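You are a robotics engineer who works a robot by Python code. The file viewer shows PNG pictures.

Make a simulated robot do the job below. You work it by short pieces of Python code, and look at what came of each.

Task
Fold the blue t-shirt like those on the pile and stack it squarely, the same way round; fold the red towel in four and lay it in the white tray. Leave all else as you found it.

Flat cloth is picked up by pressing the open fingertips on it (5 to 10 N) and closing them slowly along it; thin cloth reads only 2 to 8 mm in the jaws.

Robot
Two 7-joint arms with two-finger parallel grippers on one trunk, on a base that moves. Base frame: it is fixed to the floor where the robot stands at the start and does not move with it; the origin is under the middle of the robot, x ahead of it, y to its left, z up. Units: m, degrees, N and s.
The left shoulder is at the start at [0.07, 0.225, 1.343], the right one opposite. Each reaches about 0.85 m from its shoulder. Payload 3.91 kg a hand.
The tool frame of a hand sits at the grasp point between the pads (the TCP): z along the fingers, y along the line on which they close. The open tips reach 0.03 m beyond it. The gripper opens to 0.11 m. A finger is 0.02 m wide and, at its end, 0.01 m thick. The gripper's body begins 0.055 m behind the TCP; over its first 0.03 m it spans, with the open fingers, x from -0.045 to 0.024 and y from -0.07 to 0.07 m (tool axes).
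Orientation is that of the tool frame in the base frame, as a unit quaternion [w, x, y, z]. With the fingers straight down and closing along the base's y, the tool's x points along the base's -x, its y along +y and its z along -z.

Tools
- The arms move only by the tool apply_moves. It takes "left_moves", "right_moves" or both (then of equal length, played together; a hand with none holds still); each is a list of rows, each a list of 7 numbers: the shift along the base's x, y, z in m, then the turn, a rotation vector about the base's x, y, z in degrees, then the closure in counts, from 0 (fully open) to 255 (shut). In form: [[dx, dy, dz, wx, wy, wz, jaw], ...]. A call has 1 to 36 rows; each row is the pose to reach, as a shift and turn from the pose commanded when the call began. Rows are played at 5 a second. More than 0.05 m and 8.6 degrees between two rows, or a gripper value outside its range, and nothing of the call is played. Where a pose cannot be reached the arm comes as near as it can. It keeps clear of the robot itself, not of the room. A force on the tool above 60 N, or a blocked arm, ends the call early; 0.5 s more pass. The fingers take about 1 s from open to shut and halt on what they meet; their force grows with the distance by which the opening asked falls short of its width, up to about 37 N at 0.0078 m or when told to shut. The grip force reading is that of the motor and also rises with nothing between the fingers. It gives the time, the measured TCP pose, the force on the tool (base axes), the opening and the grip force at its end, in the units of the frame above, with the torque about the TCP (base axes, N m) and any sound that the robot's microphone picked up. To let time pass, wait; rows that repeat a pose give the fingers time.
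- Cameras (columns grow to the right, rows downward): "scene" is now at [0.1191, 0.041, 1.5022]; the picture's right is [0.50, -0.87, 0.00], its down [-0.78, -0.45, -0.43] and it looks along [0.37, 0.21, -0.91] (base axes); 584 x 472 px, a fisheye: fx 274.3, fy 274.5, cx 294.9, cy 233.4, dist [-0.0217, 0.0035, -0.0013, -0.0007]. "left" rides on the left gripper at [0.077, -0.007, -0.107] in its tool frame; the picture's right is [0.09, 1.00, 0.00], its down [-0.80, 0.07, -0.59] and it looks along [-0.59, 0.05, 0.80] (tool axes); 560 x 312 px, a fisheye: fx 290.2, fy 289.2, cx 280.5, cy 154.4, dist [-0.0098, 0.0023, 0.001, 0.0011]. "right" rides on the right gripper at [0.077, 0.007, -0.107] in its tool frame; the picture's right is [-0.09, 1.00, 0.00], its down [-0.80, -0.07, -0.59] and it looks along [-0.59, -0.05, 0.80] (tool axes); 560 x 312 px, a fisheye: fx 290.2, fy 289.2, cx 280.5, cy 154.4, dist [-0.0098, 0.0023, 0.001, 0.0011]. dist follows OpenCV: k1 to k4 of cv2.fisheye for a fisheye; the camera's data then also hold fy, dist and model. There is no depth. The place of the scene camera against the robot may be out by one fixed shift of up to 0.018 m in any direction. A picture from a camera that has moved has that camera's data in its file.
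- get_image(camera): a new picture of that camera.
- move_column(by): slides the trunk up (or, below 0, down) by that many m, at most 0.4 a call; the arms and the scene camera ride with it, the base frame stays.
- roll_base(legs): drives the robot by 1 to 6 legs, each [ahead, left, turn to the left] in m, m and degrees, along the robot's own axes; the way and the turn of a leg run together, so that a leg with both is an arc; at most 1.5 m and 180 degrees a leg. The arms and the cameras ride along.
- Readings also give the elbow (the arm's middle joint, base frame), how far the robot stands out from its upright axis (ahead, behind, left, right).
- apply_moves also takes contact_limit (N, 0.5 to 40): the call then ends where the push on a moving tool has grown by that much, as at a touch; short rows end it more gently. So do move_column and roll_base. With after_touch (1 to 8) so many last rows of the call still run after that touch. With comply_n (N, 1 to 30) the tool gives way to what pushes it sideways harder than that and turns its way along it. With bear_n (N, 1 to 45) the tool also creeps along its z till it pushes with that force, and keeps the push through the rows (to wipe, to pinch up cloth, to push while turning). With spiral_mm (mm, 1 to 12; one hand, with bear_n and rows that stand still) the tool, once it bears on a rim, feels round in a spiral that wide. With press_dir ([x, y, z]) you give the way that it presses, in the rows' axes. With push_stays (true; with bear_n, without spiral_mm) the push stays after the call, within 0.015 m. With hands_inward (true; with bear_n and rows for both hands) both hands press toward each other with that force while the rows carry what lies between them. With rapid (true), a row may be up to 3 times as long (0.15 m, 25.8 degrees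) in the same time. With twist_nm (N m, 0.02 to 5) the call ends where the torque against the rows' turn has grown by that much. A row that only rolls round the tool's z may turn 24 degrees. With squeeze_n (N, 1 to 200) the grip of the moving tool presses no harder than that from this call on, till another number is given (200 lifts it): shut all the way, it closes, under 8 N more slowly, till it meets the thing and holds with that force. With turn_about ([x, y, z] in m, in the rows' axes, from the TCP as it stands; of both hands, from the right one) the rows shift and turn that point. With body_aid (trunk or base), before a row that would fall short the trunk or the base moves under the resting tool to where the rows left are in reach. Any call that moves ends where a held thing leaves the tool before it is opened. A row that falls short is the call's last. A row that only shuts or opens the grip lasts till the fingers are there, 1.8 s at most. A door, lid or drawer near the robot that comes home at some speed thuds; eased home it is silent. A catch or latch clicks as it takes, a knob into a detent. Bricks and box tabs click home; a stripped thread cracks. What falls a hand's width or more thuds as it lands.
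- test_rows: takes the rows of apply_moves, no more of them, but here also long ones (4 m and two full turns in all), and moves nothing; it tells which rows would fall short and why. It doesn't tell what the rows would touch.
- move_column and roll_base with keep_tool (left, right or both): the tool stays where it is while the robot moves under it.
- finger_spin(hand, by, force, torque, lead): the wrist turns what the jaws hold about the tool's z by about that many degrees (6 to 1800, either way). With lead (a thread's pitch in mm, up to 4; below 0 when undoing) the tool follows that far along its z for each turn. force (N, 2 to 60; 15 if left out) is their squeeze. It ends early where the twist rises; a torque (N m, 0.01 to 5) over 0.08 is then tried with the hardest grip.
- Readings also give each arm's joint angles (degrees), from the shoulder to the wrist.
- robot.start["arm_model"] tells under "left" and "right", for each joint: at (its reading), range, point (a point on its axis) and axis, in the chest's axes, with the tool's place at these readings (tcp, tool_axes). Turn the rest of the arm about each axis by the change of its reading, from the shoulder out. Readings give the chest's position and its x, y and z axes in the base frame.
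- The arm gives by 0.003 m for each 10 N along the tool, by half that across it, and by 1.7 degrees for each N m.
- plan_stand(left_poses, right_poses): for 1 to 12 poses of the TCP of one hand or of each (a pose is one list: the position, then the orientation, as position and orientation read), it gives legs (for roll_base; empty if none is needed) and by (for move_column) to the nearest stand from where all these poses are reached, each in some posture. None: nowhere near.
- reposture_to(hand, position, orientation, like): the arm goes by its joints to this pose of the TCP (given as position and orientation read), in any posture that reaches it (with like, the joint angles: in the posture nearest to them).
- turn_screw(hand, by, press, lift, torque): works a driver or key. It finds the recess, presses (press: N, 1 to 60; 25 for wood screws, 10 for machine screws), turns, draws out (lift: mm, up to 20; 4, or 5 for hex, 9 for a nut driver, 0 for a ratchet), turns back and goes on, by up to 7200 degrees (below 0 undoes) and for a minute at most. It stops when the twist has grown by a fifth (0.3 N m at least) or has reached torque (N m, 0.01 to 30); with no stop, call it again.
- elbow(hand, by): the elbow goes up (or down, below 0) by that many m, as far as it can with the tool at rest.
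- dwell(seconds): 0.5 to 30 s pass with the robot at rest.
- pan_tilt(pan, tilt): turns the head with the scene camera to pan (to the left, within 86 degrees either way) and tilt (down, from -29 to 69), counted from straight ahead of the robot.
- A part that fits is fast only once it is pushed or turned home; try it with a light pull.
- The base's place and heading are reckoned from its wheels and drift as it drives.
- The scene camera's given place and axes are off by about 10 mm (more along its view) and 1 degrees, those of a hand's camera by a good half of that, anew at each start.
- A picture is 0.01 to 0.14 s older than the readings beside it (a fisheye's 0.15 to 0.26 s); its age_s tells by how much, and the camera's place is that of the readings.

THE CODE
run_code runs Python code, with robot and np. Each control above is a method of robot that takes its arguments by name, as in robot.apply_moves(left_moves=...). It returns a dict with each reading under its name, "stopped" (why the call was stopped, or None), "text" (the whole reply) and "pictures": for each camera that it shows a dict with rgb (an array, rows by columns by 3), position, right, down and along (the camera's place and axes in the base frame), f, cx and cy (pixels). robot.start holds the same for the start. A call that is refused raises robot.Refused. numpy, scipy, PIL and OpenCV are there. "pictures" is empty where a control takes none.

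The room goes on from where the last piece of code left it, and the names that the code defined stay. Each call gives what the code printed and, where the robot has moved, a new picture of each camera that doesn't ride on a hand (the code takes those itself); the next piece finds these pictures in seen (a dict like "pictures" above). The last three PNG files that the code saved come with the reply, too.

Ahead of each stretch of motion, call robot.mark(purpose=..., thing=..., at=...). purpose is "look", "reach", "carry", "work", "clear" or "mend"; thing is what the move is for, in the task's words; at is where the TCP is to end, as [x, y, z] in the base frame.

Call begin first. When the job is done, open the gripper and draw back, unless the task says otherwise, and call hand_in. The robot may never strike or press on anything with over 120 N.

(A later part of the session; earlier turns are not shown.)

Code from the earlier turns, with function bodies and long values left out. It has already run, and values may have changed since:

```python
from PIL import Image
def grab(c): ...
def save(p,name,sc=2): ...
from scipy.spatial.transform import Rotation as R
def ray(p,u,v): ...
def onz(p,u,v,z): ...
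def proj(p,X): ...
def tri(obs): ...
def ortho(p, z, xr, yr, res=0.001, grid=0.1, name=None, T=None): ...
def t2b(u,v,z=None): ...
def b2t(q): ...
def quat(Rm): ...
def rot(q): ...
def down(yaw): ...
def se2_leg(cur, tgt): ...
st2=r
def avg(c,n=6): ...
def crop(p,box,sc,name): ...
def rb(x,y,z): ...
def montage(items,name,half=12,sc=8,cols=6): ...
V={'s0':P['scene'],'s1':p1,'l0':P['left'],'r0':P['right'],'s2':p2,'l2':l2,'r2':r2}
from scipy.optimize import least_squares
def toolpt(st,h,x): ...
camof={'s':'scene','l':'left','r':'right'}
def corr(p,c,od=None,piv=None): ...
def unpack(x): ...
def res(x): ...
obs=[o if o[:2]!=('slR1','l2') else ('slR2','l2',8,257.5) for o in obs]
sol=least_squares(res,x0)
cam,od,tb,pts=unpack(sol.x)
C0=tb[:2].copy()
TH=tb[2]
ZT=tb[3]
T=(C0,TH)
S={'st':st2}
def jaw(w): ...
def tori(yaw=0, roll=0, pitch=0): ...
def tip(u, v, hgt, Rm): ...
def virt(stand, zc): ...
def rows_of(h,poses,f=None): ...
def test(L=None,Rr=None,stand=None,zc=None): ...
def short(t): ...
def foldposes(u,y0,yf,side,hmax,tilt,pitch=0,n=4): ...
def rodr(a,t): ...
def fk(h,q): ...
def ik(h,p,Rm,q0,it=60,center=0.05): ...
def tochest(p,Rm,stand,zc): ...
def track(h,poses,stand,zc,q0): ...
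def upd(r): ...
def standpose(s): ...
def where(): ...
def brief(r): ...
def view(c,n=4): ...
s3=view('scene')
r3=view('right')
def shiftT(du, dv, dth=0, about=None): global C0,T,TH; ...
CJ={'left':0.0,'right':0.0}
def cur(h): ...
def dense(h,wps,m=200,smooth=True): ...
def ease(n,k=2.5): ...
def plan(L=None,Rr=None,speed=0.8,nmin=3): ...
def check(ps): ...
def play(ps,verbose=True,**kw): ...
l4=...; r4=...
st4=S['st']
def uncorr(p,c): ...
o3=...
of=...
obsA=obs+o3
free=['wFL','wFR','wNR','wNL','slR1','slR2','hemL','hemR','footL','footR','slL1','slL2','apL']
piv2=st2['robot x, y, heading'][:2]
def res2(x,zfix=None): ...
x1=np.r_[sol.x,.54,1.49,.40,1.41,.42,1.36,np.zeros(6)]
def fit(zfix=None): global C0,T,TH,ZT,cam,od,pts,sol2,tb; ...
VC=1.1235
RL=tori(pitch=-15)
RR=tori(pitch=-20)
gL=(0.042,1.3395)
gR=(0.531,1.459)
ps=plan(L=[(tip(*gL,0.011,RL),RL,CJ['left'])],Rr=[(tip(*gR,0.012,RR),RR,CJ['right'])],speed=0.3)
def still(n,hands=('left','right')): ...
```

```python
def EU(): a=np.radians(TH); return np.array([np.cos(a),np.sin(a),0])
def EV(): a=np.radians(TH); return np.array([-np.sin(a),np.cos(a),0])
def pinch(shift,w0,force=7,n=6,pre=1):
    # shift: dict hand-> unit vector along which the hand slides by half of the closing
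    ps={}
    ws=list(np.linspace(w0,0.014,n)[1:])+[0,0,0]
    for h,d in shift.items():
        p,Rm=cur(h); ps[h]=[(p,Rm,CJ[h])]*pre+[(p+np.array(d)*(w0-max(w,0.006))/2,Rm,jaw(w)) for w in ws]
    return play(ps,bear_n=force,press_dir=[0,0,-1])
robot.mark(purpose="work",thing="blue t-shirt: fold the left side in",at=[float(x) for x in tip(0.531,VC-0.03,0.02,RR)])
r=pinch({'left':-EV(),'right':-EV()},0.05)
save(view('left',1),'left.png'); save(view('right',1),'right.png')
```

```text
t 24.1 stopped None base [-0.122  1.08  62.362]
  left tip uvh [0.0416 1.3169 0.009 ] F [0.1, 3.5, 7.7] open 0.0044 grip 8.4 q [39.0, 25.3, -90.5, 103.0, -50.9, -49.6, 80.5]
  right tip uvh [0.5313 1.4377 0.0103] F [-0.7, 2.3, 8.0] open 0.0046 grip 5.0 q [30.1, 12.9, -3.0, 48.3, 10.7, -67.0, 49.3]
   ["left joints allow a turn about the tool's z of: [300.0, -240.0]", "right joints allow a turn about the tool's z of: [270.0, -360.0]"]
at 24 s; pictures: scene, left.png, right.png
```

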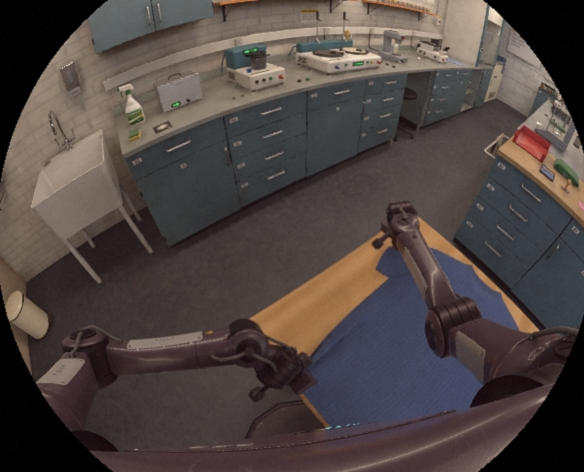

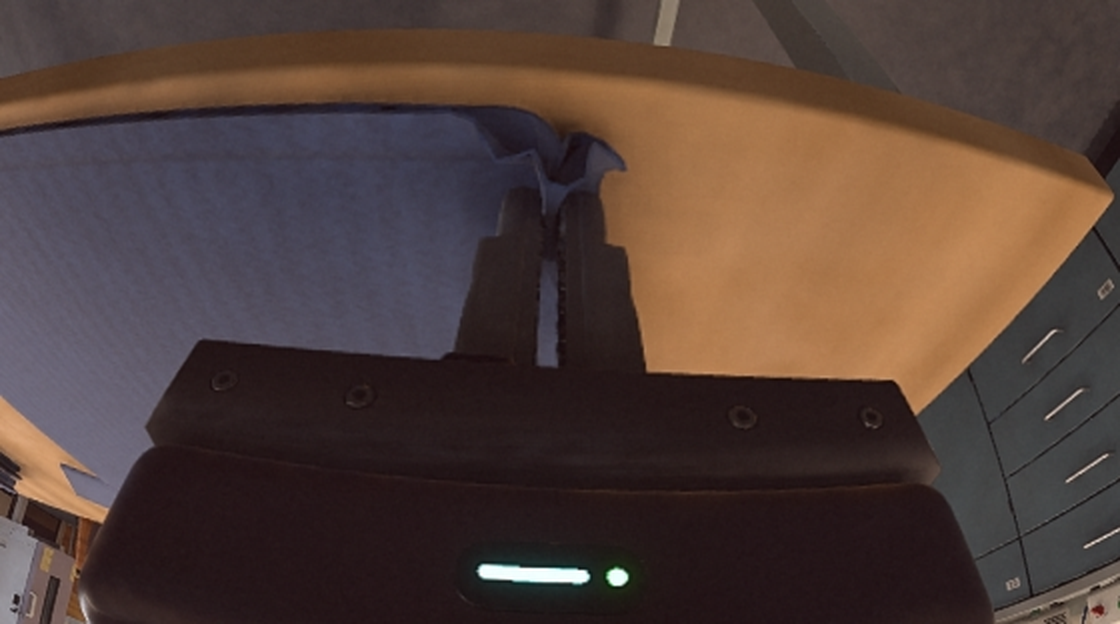

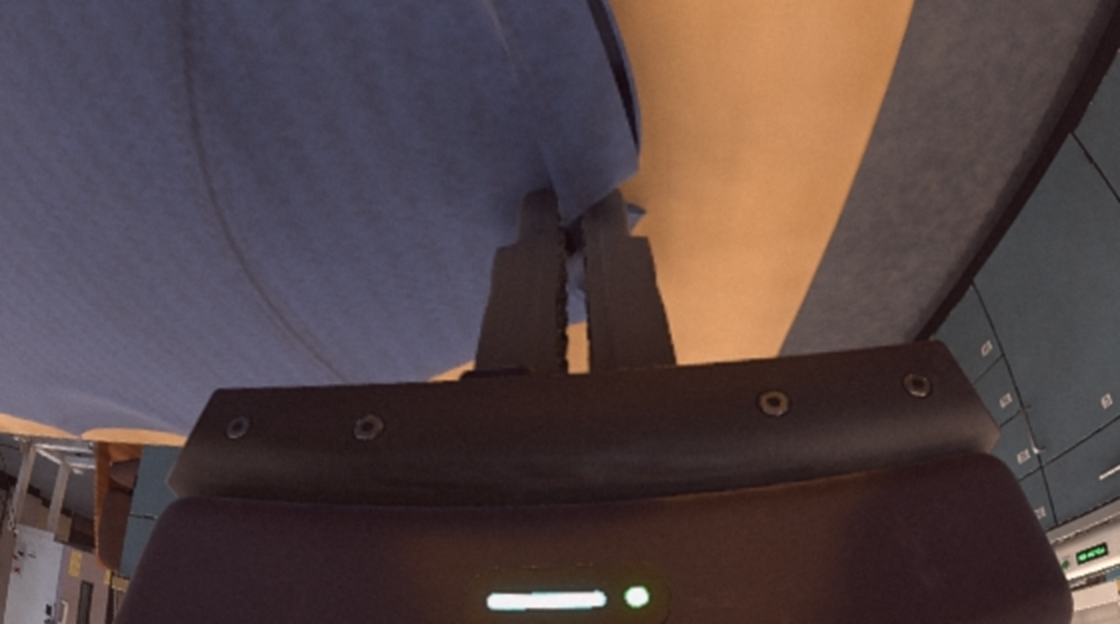

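```python
ZT=0.799
def tipof(h):
    p,Rm=cur(h); t=p+Rm.apply([0,0,0.03]); return np.array([*b2t(t),t[2]-ZT])
def arc(u,y0,y1,side,hmax,h0,h1,pitch,tilt,ss,j=255):
    out=[]
    for s in ss:
        y=(y0+y1)/2+(y0-y1)/2*np.cos(np.pi*s); Rm=tori(roll=side*tilt*s,pitch=pitch)
        out.append((tip(u,VC+side*y,hmax*np.sin(np.pi*s)+h0+(h1-h0)*s,Rm),Rm,j))
    return out
aL=dict(u=0.0416,y0=0.1935,y1=0.078,side=1,hmax=0.042,h0=0.006,h1=0.018,pitch=-15,tilt=8)
aR=dict(u=0.5313,y0=0.314,y1=-0.036,side=1,hmax=0.135,h0=0.007,h1=0.02,pitch=-20,tilt=20)
ss=np.linspace(0,1,11)
full={'left':arc(ss=ss[1:],**aL),'right':arc(ss=ss[1:],**aR)}
print(check(full))
def resample(a,ss): return arc(ss=ss,**a)
e=ease(9)
ps={'left':resample(aL,0.5*e),'right':resample(aR,0.5*e)}
r=play(ps)
save(view('left',1),'left.png'); save(view('right',1),'right.png'); crop(view('scene'),(240,180,560,440),4,'s.png')
```

```text
every row is in reach
t 26.4 stopped None base [-0.122  1.08  62.362]
  left tip uvh [0.0423 1.2577 0.0513] F [-0.5, 1.7, 0.8] open 0.0041 grip 8.0 q [33.8, 16.9, -87.4, 109.5, -70.8, -64.7, 100.2]
  right tip uvh [0.5315 1.2605 0.145 ] F [0.6, 1.2, 1.6] open 0.0043 grip 4.0 q [3.5, 3.6, 33.5, 105.0, 1.3, -87.8, 25.9]
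   ["left joints allow a turn about the tool's z of: [250.0, -250.0]", "right joints allow a turn about the tool's z of: [220.0, -270.0]"]
at 27 s; pictures: scene, left.png, right.png, s.png
```

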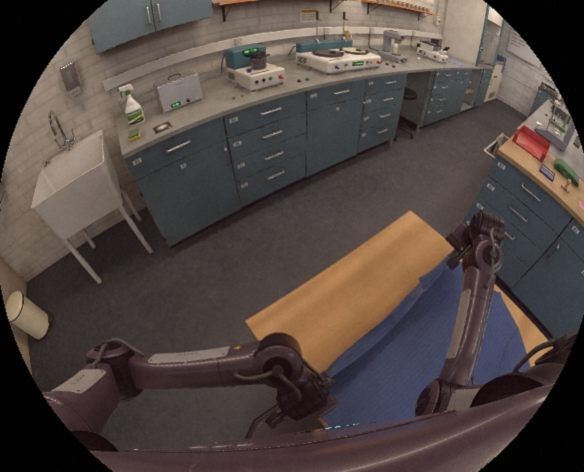

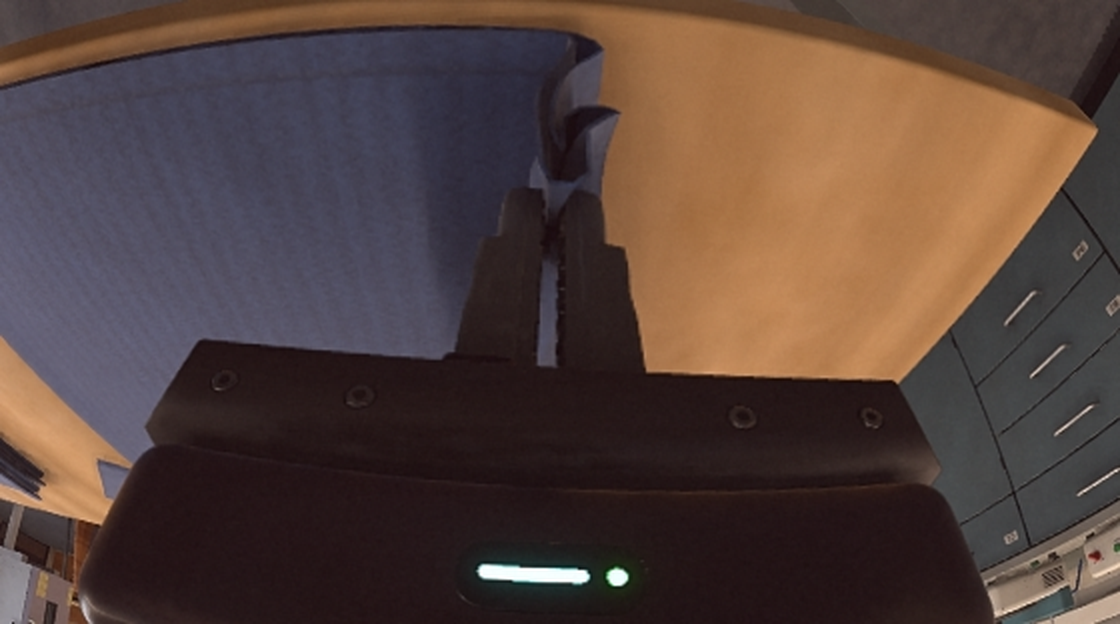

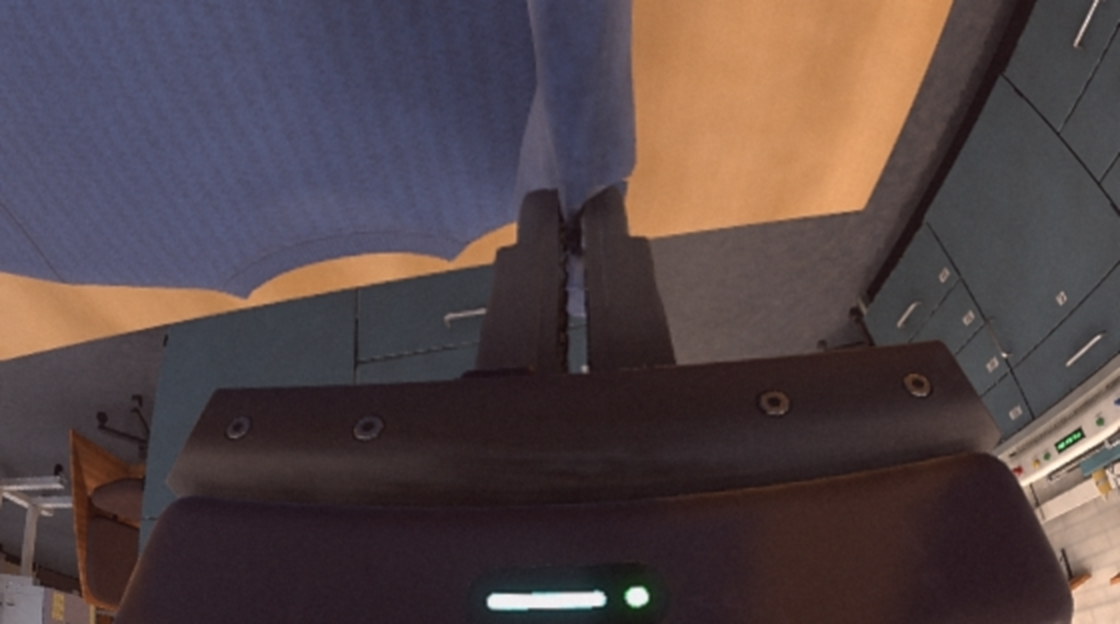

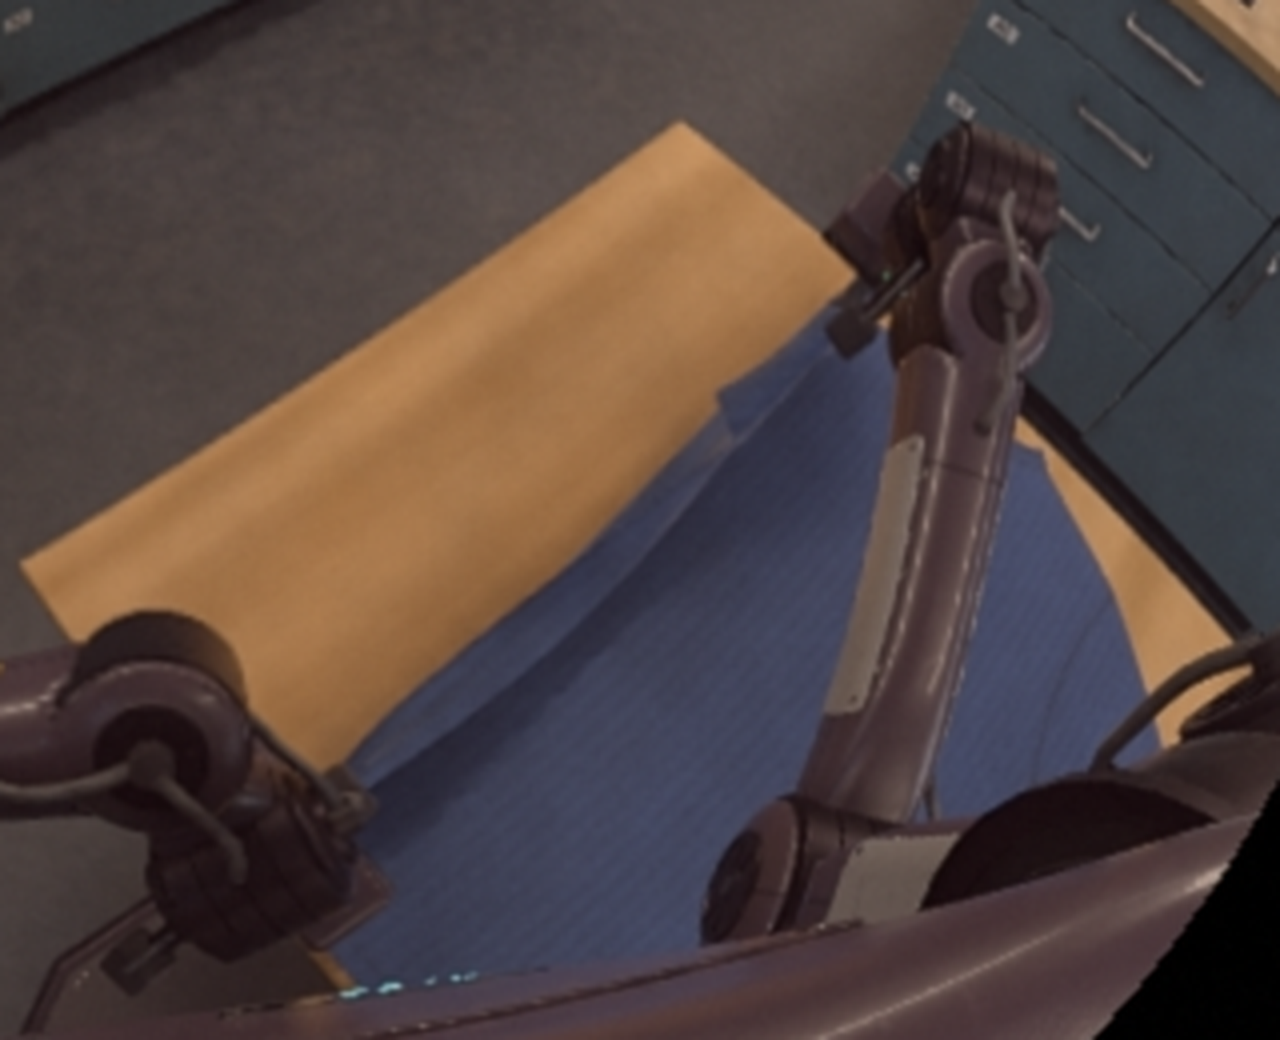

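```python
e=ease(10)
ps={'left':resample(aL,0.5+0.5*e),'right':resample(aR,0.5+0.5*e)}
r=play(ps)
save(view('left',1),'left.png'); save(view('right',1),'right.png'); s5=view('scene'); ortho(s5,ZT+0.006,(-0.05,0.78),(0.85,1.56),0.0008,grid=0.05,name='o1.png',T=T)
```

```text
t 30.5 stopped None base [-0.122  1.08  62.362]
  left tip uvh [0.042  1.1998 0.0155] F [1.1, 0.1, 3.2] open 0.0041 grip 7.8 q [34.3, 8.8, -101.6, 102.8, -59.1, -71.5, 102.2]
  right tip uvh [0.531  1.0853 0.0167] F [0.5, 1.5, -0.1] open 0.0043 grip 4.5 q [18.6, -8.4, 92.7, 92.3, -33.2, -73.9, -2.4]
   ["left joints allow a turn about the tool's z of: [130.0, -240.0]", "right joints allow a turn about the tool's z of: [330.0, -290.0]"]
at 31 s; pictures: scene, left.png, right.png, o1.png
```

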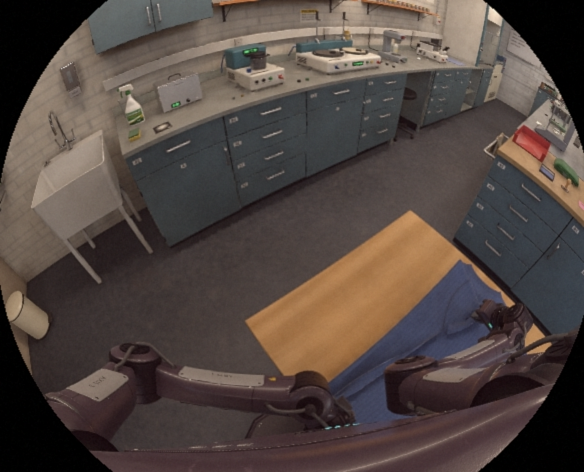

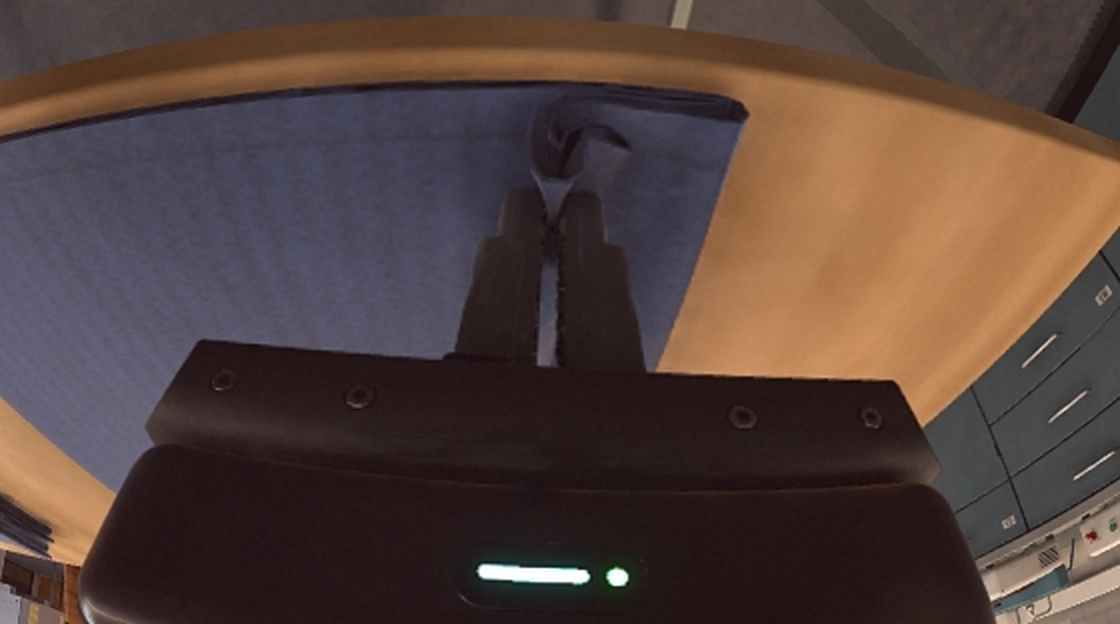

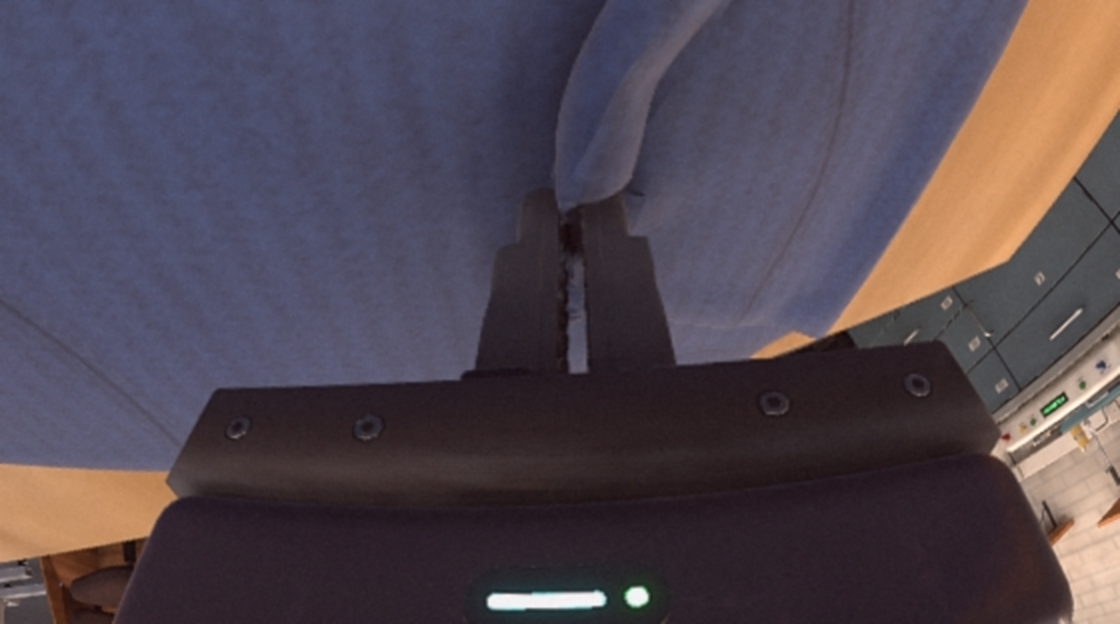

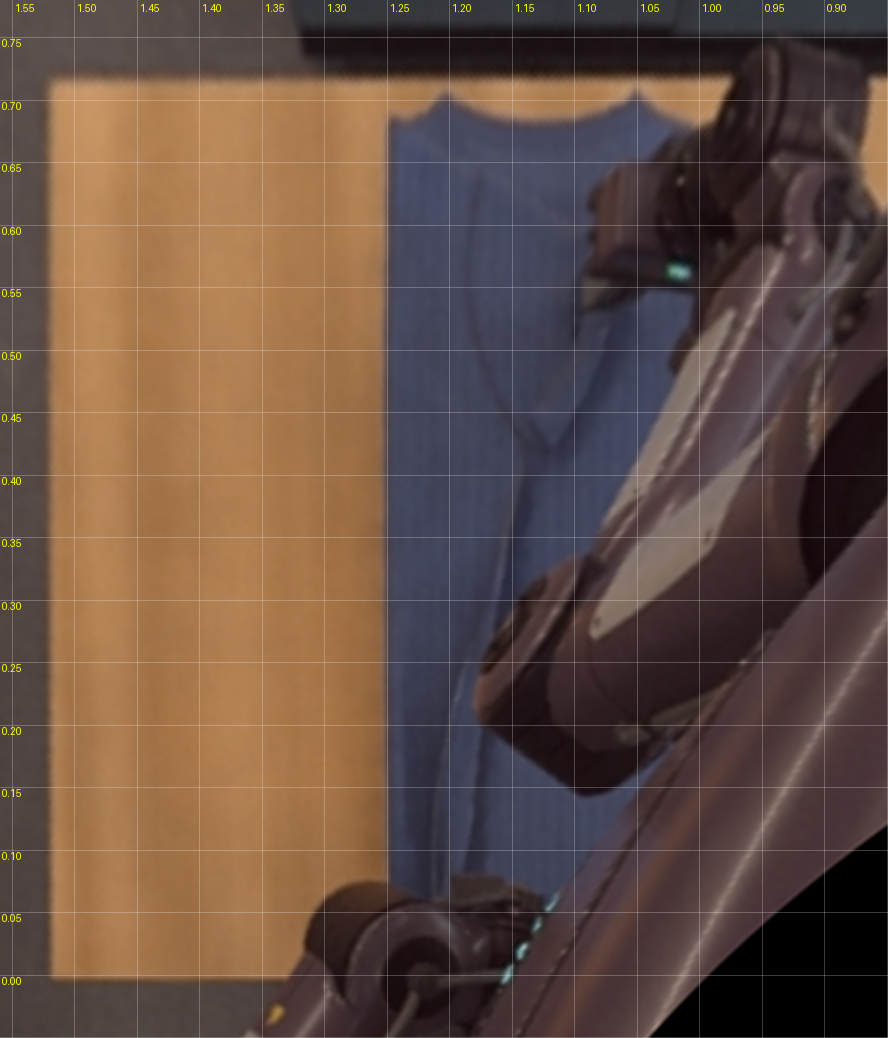

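```python
robot.mark(purpose="clear",thing="blue t-shirt's left flap",at=[float(x) for x in cur('right')[0]-0.03*EV()])
ps={}
for h in('left','right'):
    p,Rm=cur(h)
    ps[h]=[(p-EV()*d+np.array([0,0,dz]),Rm,jaw(w)) for d,dz,w in((0.0,0,0.018),(0.006,0,0.032),(0.013,0.001,0.045),(0.021,0.003,0.045),(0.026,0.005,0.045))]
print(check(ps))
r=play(ps)
save(view('left',1),'left.png'); save(view('right',1),'right.png'); s5=view('scene'); ortho(s5,ZT+0.006,(-0.05,0.78),(0.85,1.56),0.0008,grid=0.05,name='o1.png',T=T)
```

```text
every row is in reach
t 37.4 stopped None base [-0.122  1.08  62.362]
  left tip uvh [0.0422 1.1738 0.0206] F [-1.4, 1.6, 0.0] open 0.0451 grip 0.0 q [29.3, 6.4, -100.0, 101.8, -61.7, -76.4, 102.8]
  right tip uvh [0.5315 1.0594 0.0214] F [1.8, 0.2, 1.3] open 0.0452 grip 0.0 q [20.7, -5.9, 98.4, 91.9, -37.0, -76.7, -4.1]
   ["left joints allow a turn about the tool's z of: [120.0, -240.0]", "right joints allow a turn about the tool's z of: [340.0, -290.0]"]
at 37 s; pictures: scene, left.png, right.png, o1.png
```

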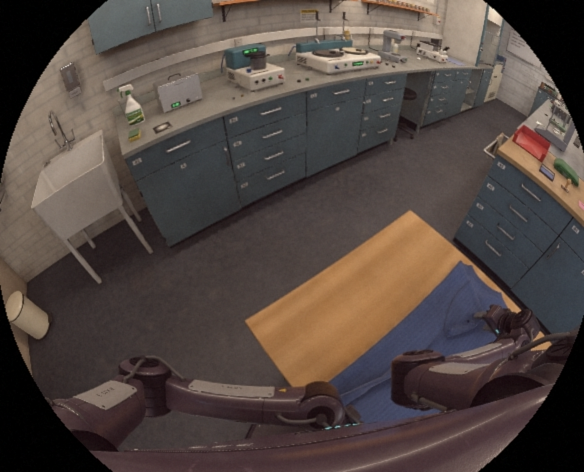

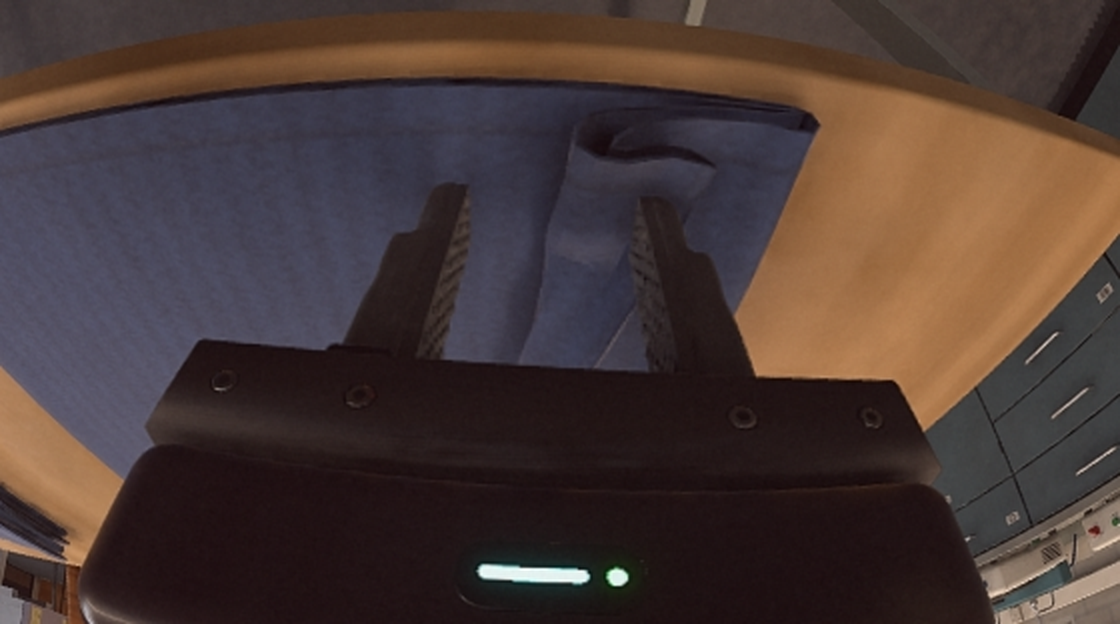

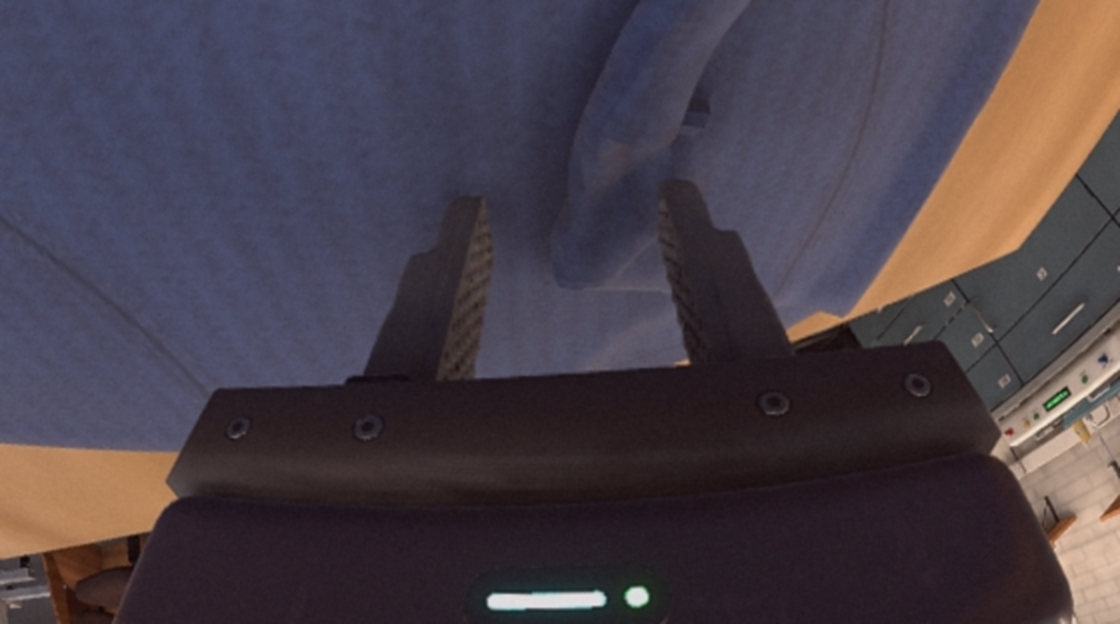

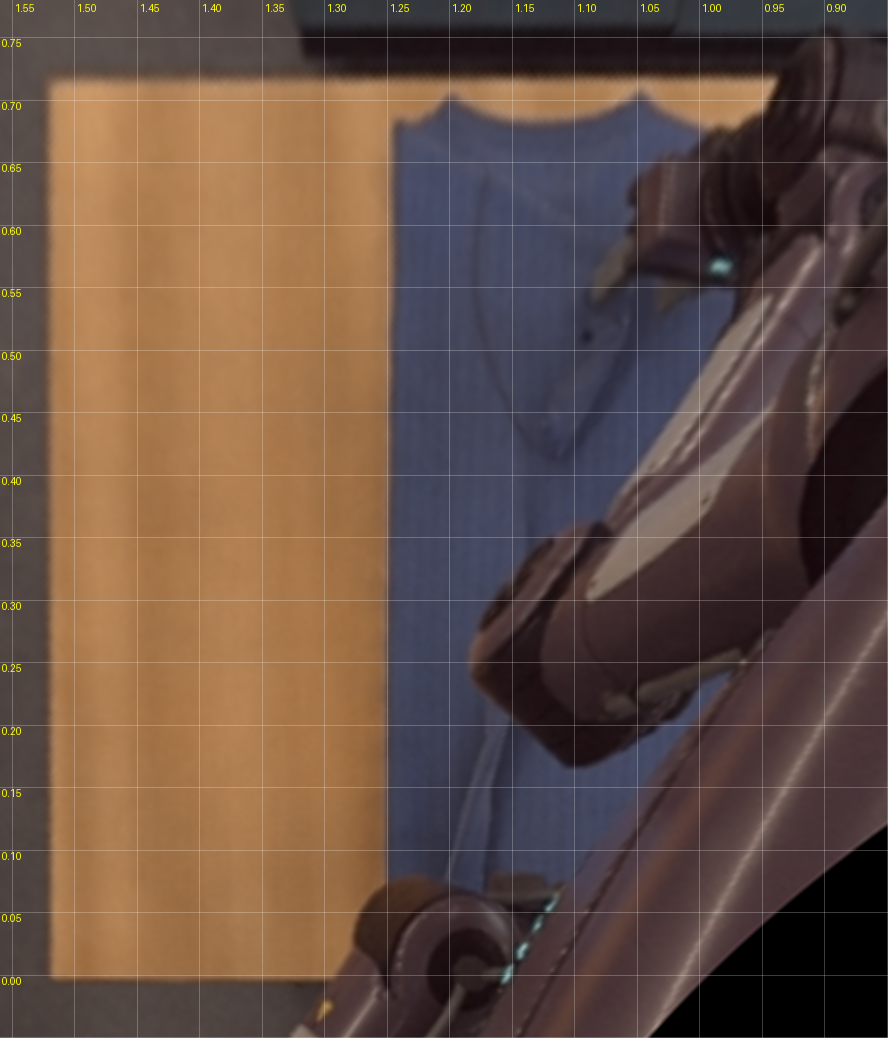

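```python
robot.mark(purpose="work",thing="blue t-shirt: brush the flap's edge flat",at=[float(x) for x in cur('right')[0]-0.04*EV()])
ps={}
for h,dz in(('left',-0.004),('right',0.002)):
    p,Rm=cur(h)
    ps[h]=[(p-EV()*0.04*s+np.array([0,0,dz*min(1,3*s)]),Rm,CJ[h]) for s in ease(6)]
t=check(ps); print(t)
if t.startswith('every'):
    r=play(ps)
    save(view('left',1),'left.png'); save(view('right',1),'right.png'); s5=view('scene'); ortho(s5,ZT+0.006,(-0.05,0.78),(0.85,1.56),0.0008,grid=0.05,name='o1.png',T=T)
```

```text
every row is in reach
t 39.0 stopped None base [-0.122  1.08  62.362]
  left tip uvh [0.0417 1.1341 0.016 ] F [-0.4, 1.5, 0.6] open 0.0451 grip 0.0 q [26.7, 1.8, -103.7, 98.3, -59.7, -79.2, 104.4]
  right tip uvh [0.5314 1.0193 0.0233] F [1.5, -0.1, 0.1] open 0.0452 grip 0.1 q [22.4, -1.5, 106.0, 90.0, -41.4, -79.9, -7.2]
   ["left joints allow a turn about the tool's z of: [70.0, -220.0]", "right joints allow a turn about the tool's z of: [350.0, -280.0]"]
at 39 s; pictures: scene, left.png, right.png, o1.png
```

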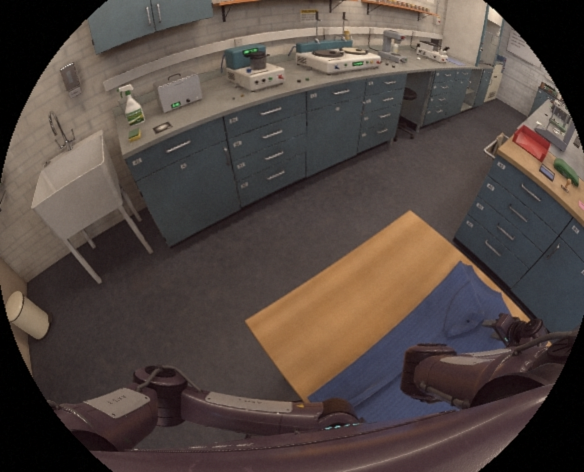

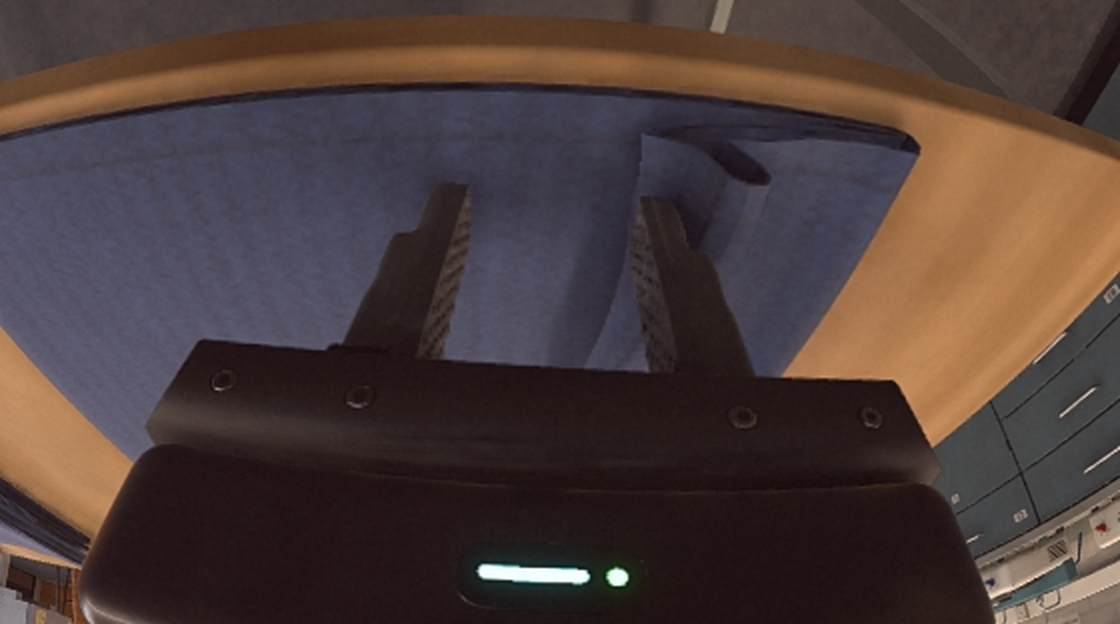

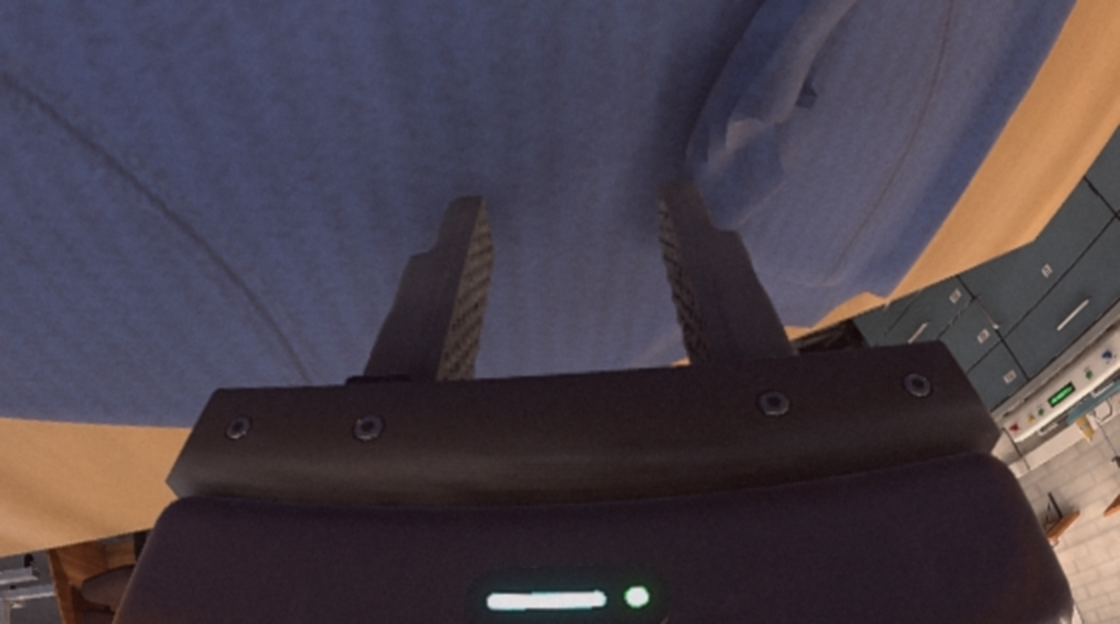

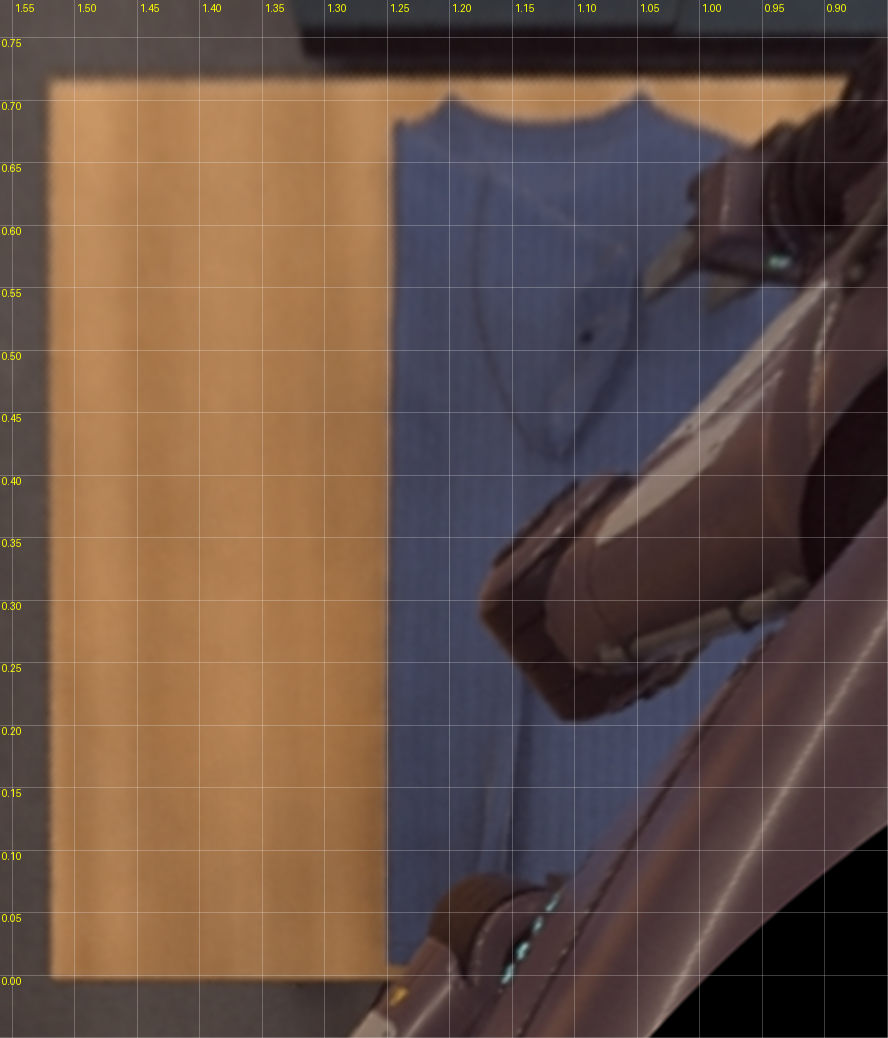

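```python
pL,RmL=cur('left')
RB=tori(roll=0,pitch=-20)
ps=plan(L=[(pL-EV()*0.022,RmL,CJ['left']),(pL-EV()*0.035+[0,0,0.004],RmL,CJ['left']),(pL-EV()*0.04+[0,0,0.03],RmL,CJ['left']),(tip(0.0,1.13,0.08,RL),RL,CJ['left'])],
        Rr=[(tip(0.525,1.03,0.05,tori(roll=16,pitch=-20)),tori(roll=16,pitch=-20),CJ['right']),(tip(0.50,1.12,0.06,RB),RB,CJ['right'])],speed=0.3)
t=check(ps); print(len(ps['left']),t)
if t.startswith('every'):
    r=play(ps)
    save(view('left',2),'left.png'); r6=view('right'); save(r6,'right.png'); s5=view('scene'); ortho(s5,ZT+0.006,(-0.05,0.78),(0.85,1.56),0.0008,grid=0.05,name='o1.png',T=T)
```

```text
14 every row is in reach
t 42.3 stopped None base [-0.122  1.08  62.362]
  left tip uvh [7.0000e-04 1.1284e+00 7.7700e-02] F [1.2, 0.2, 1.3] open 0.0451 grip 0.1 q [6.0, 14.1, -81.7, 116.2, -69.9, -87.1, 90.5]
  right tip uvh [0.5001 1.1174 0.0558] F [0.6, 0.5, 1.0] open 0.0452 grip 0.1 q [-13.8, -1.5, 42.1, 106.9, -1.2, -77.1, 23.5]
   ["left joints allow a turn about the tool's z of: [270.0, -200.0]", "right joints allow a turn about the tool's z of: [130.0, -320.0]"]
at 42 s; pictures: scene, left.png, right.png, o1.png
```

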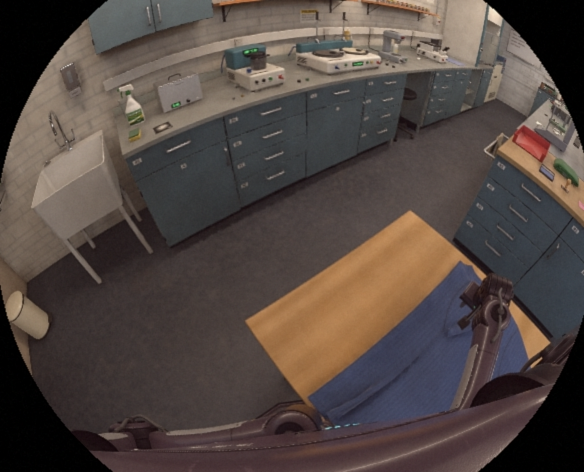

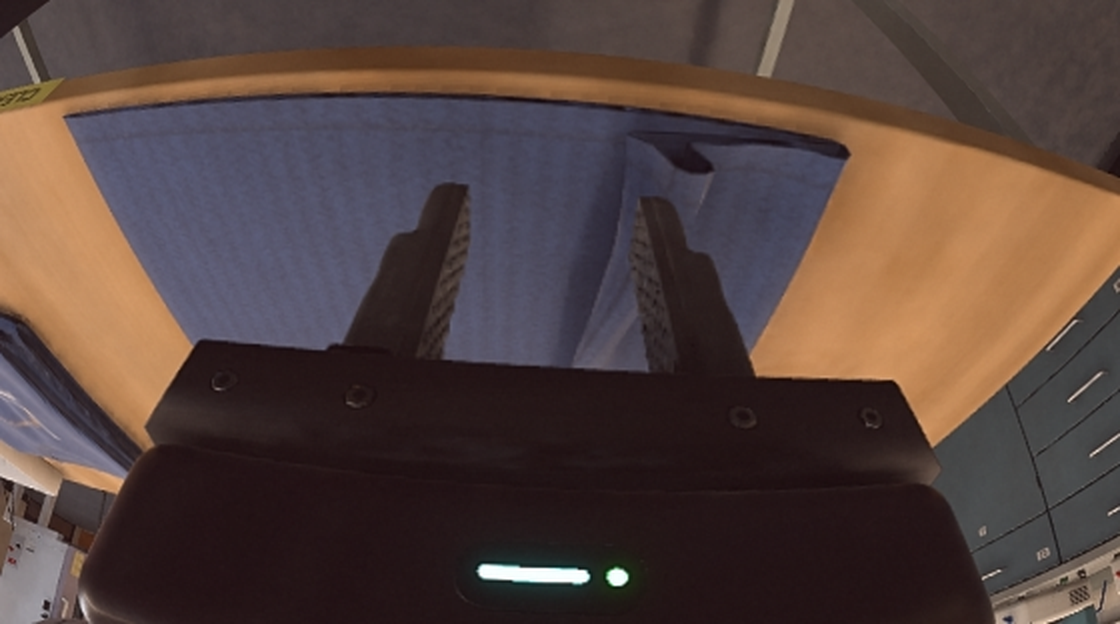

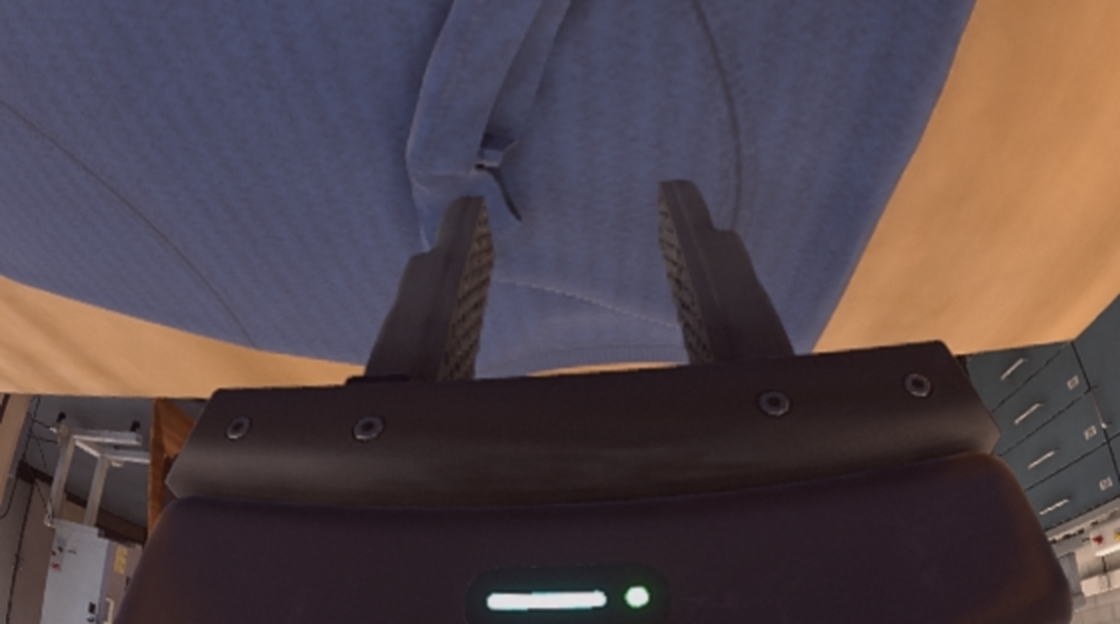

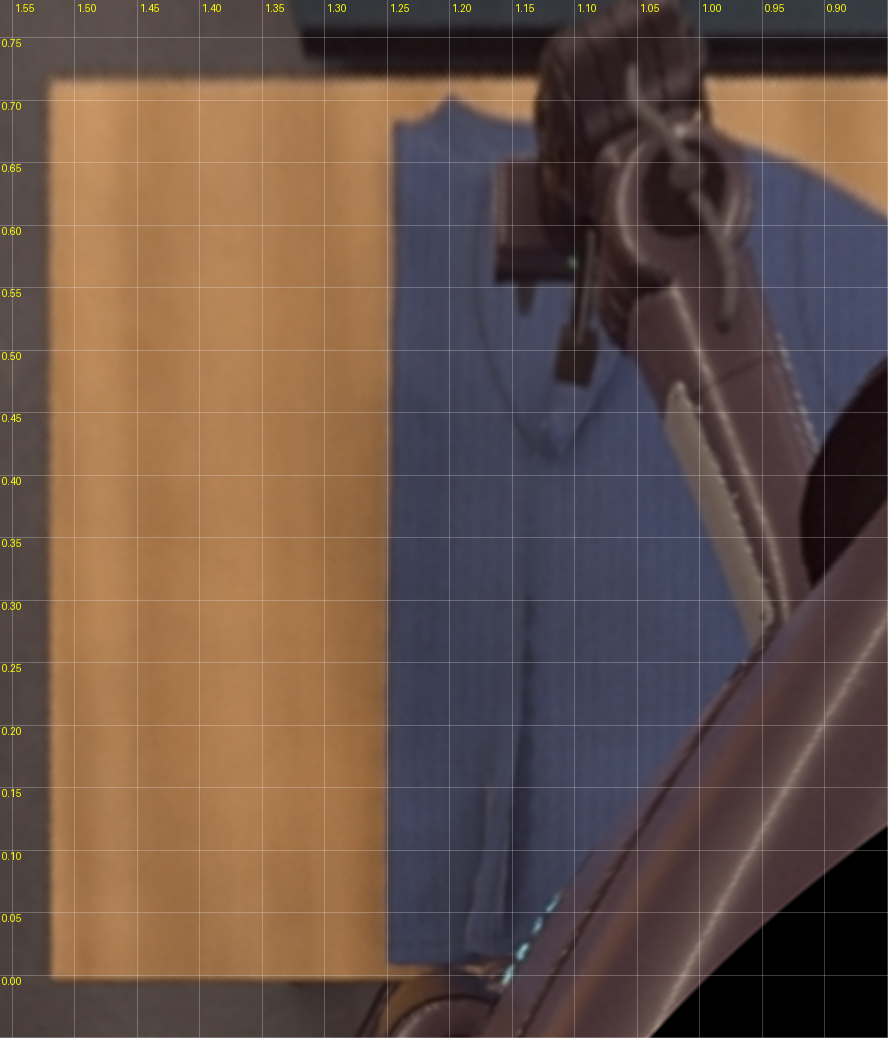

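```python
l6=view('left')
def two(a,b,name):
    M=Image.new('RGB',(a.width+b.width,max(a.height,b.height))); M.paste(a,(0,0)); M.paste(b,(a.width,0)); M.save(name)
def boost(I,g=1.8): return Image.fromarray(np.clip(np.asarray(I).astype(float)*g,0,255).astype(np.uint8))
a=ortho(l6,ZT+0.014,(-0.03,0.2),(1.06,1.3),0.0004,grid=0.02,T=T); b=ortho(r6,ZT+0.014,(0.42,0.65),(1.0,1.26),0.0004,grid=0.02,T=T)
two(boost(a),boost(b),'o1.png')
boost(crop(r6,(170,0,330,150),7,'c.png')).save('c.png')
```

```text
at 42 s; pictures: o1.png, c.png
```

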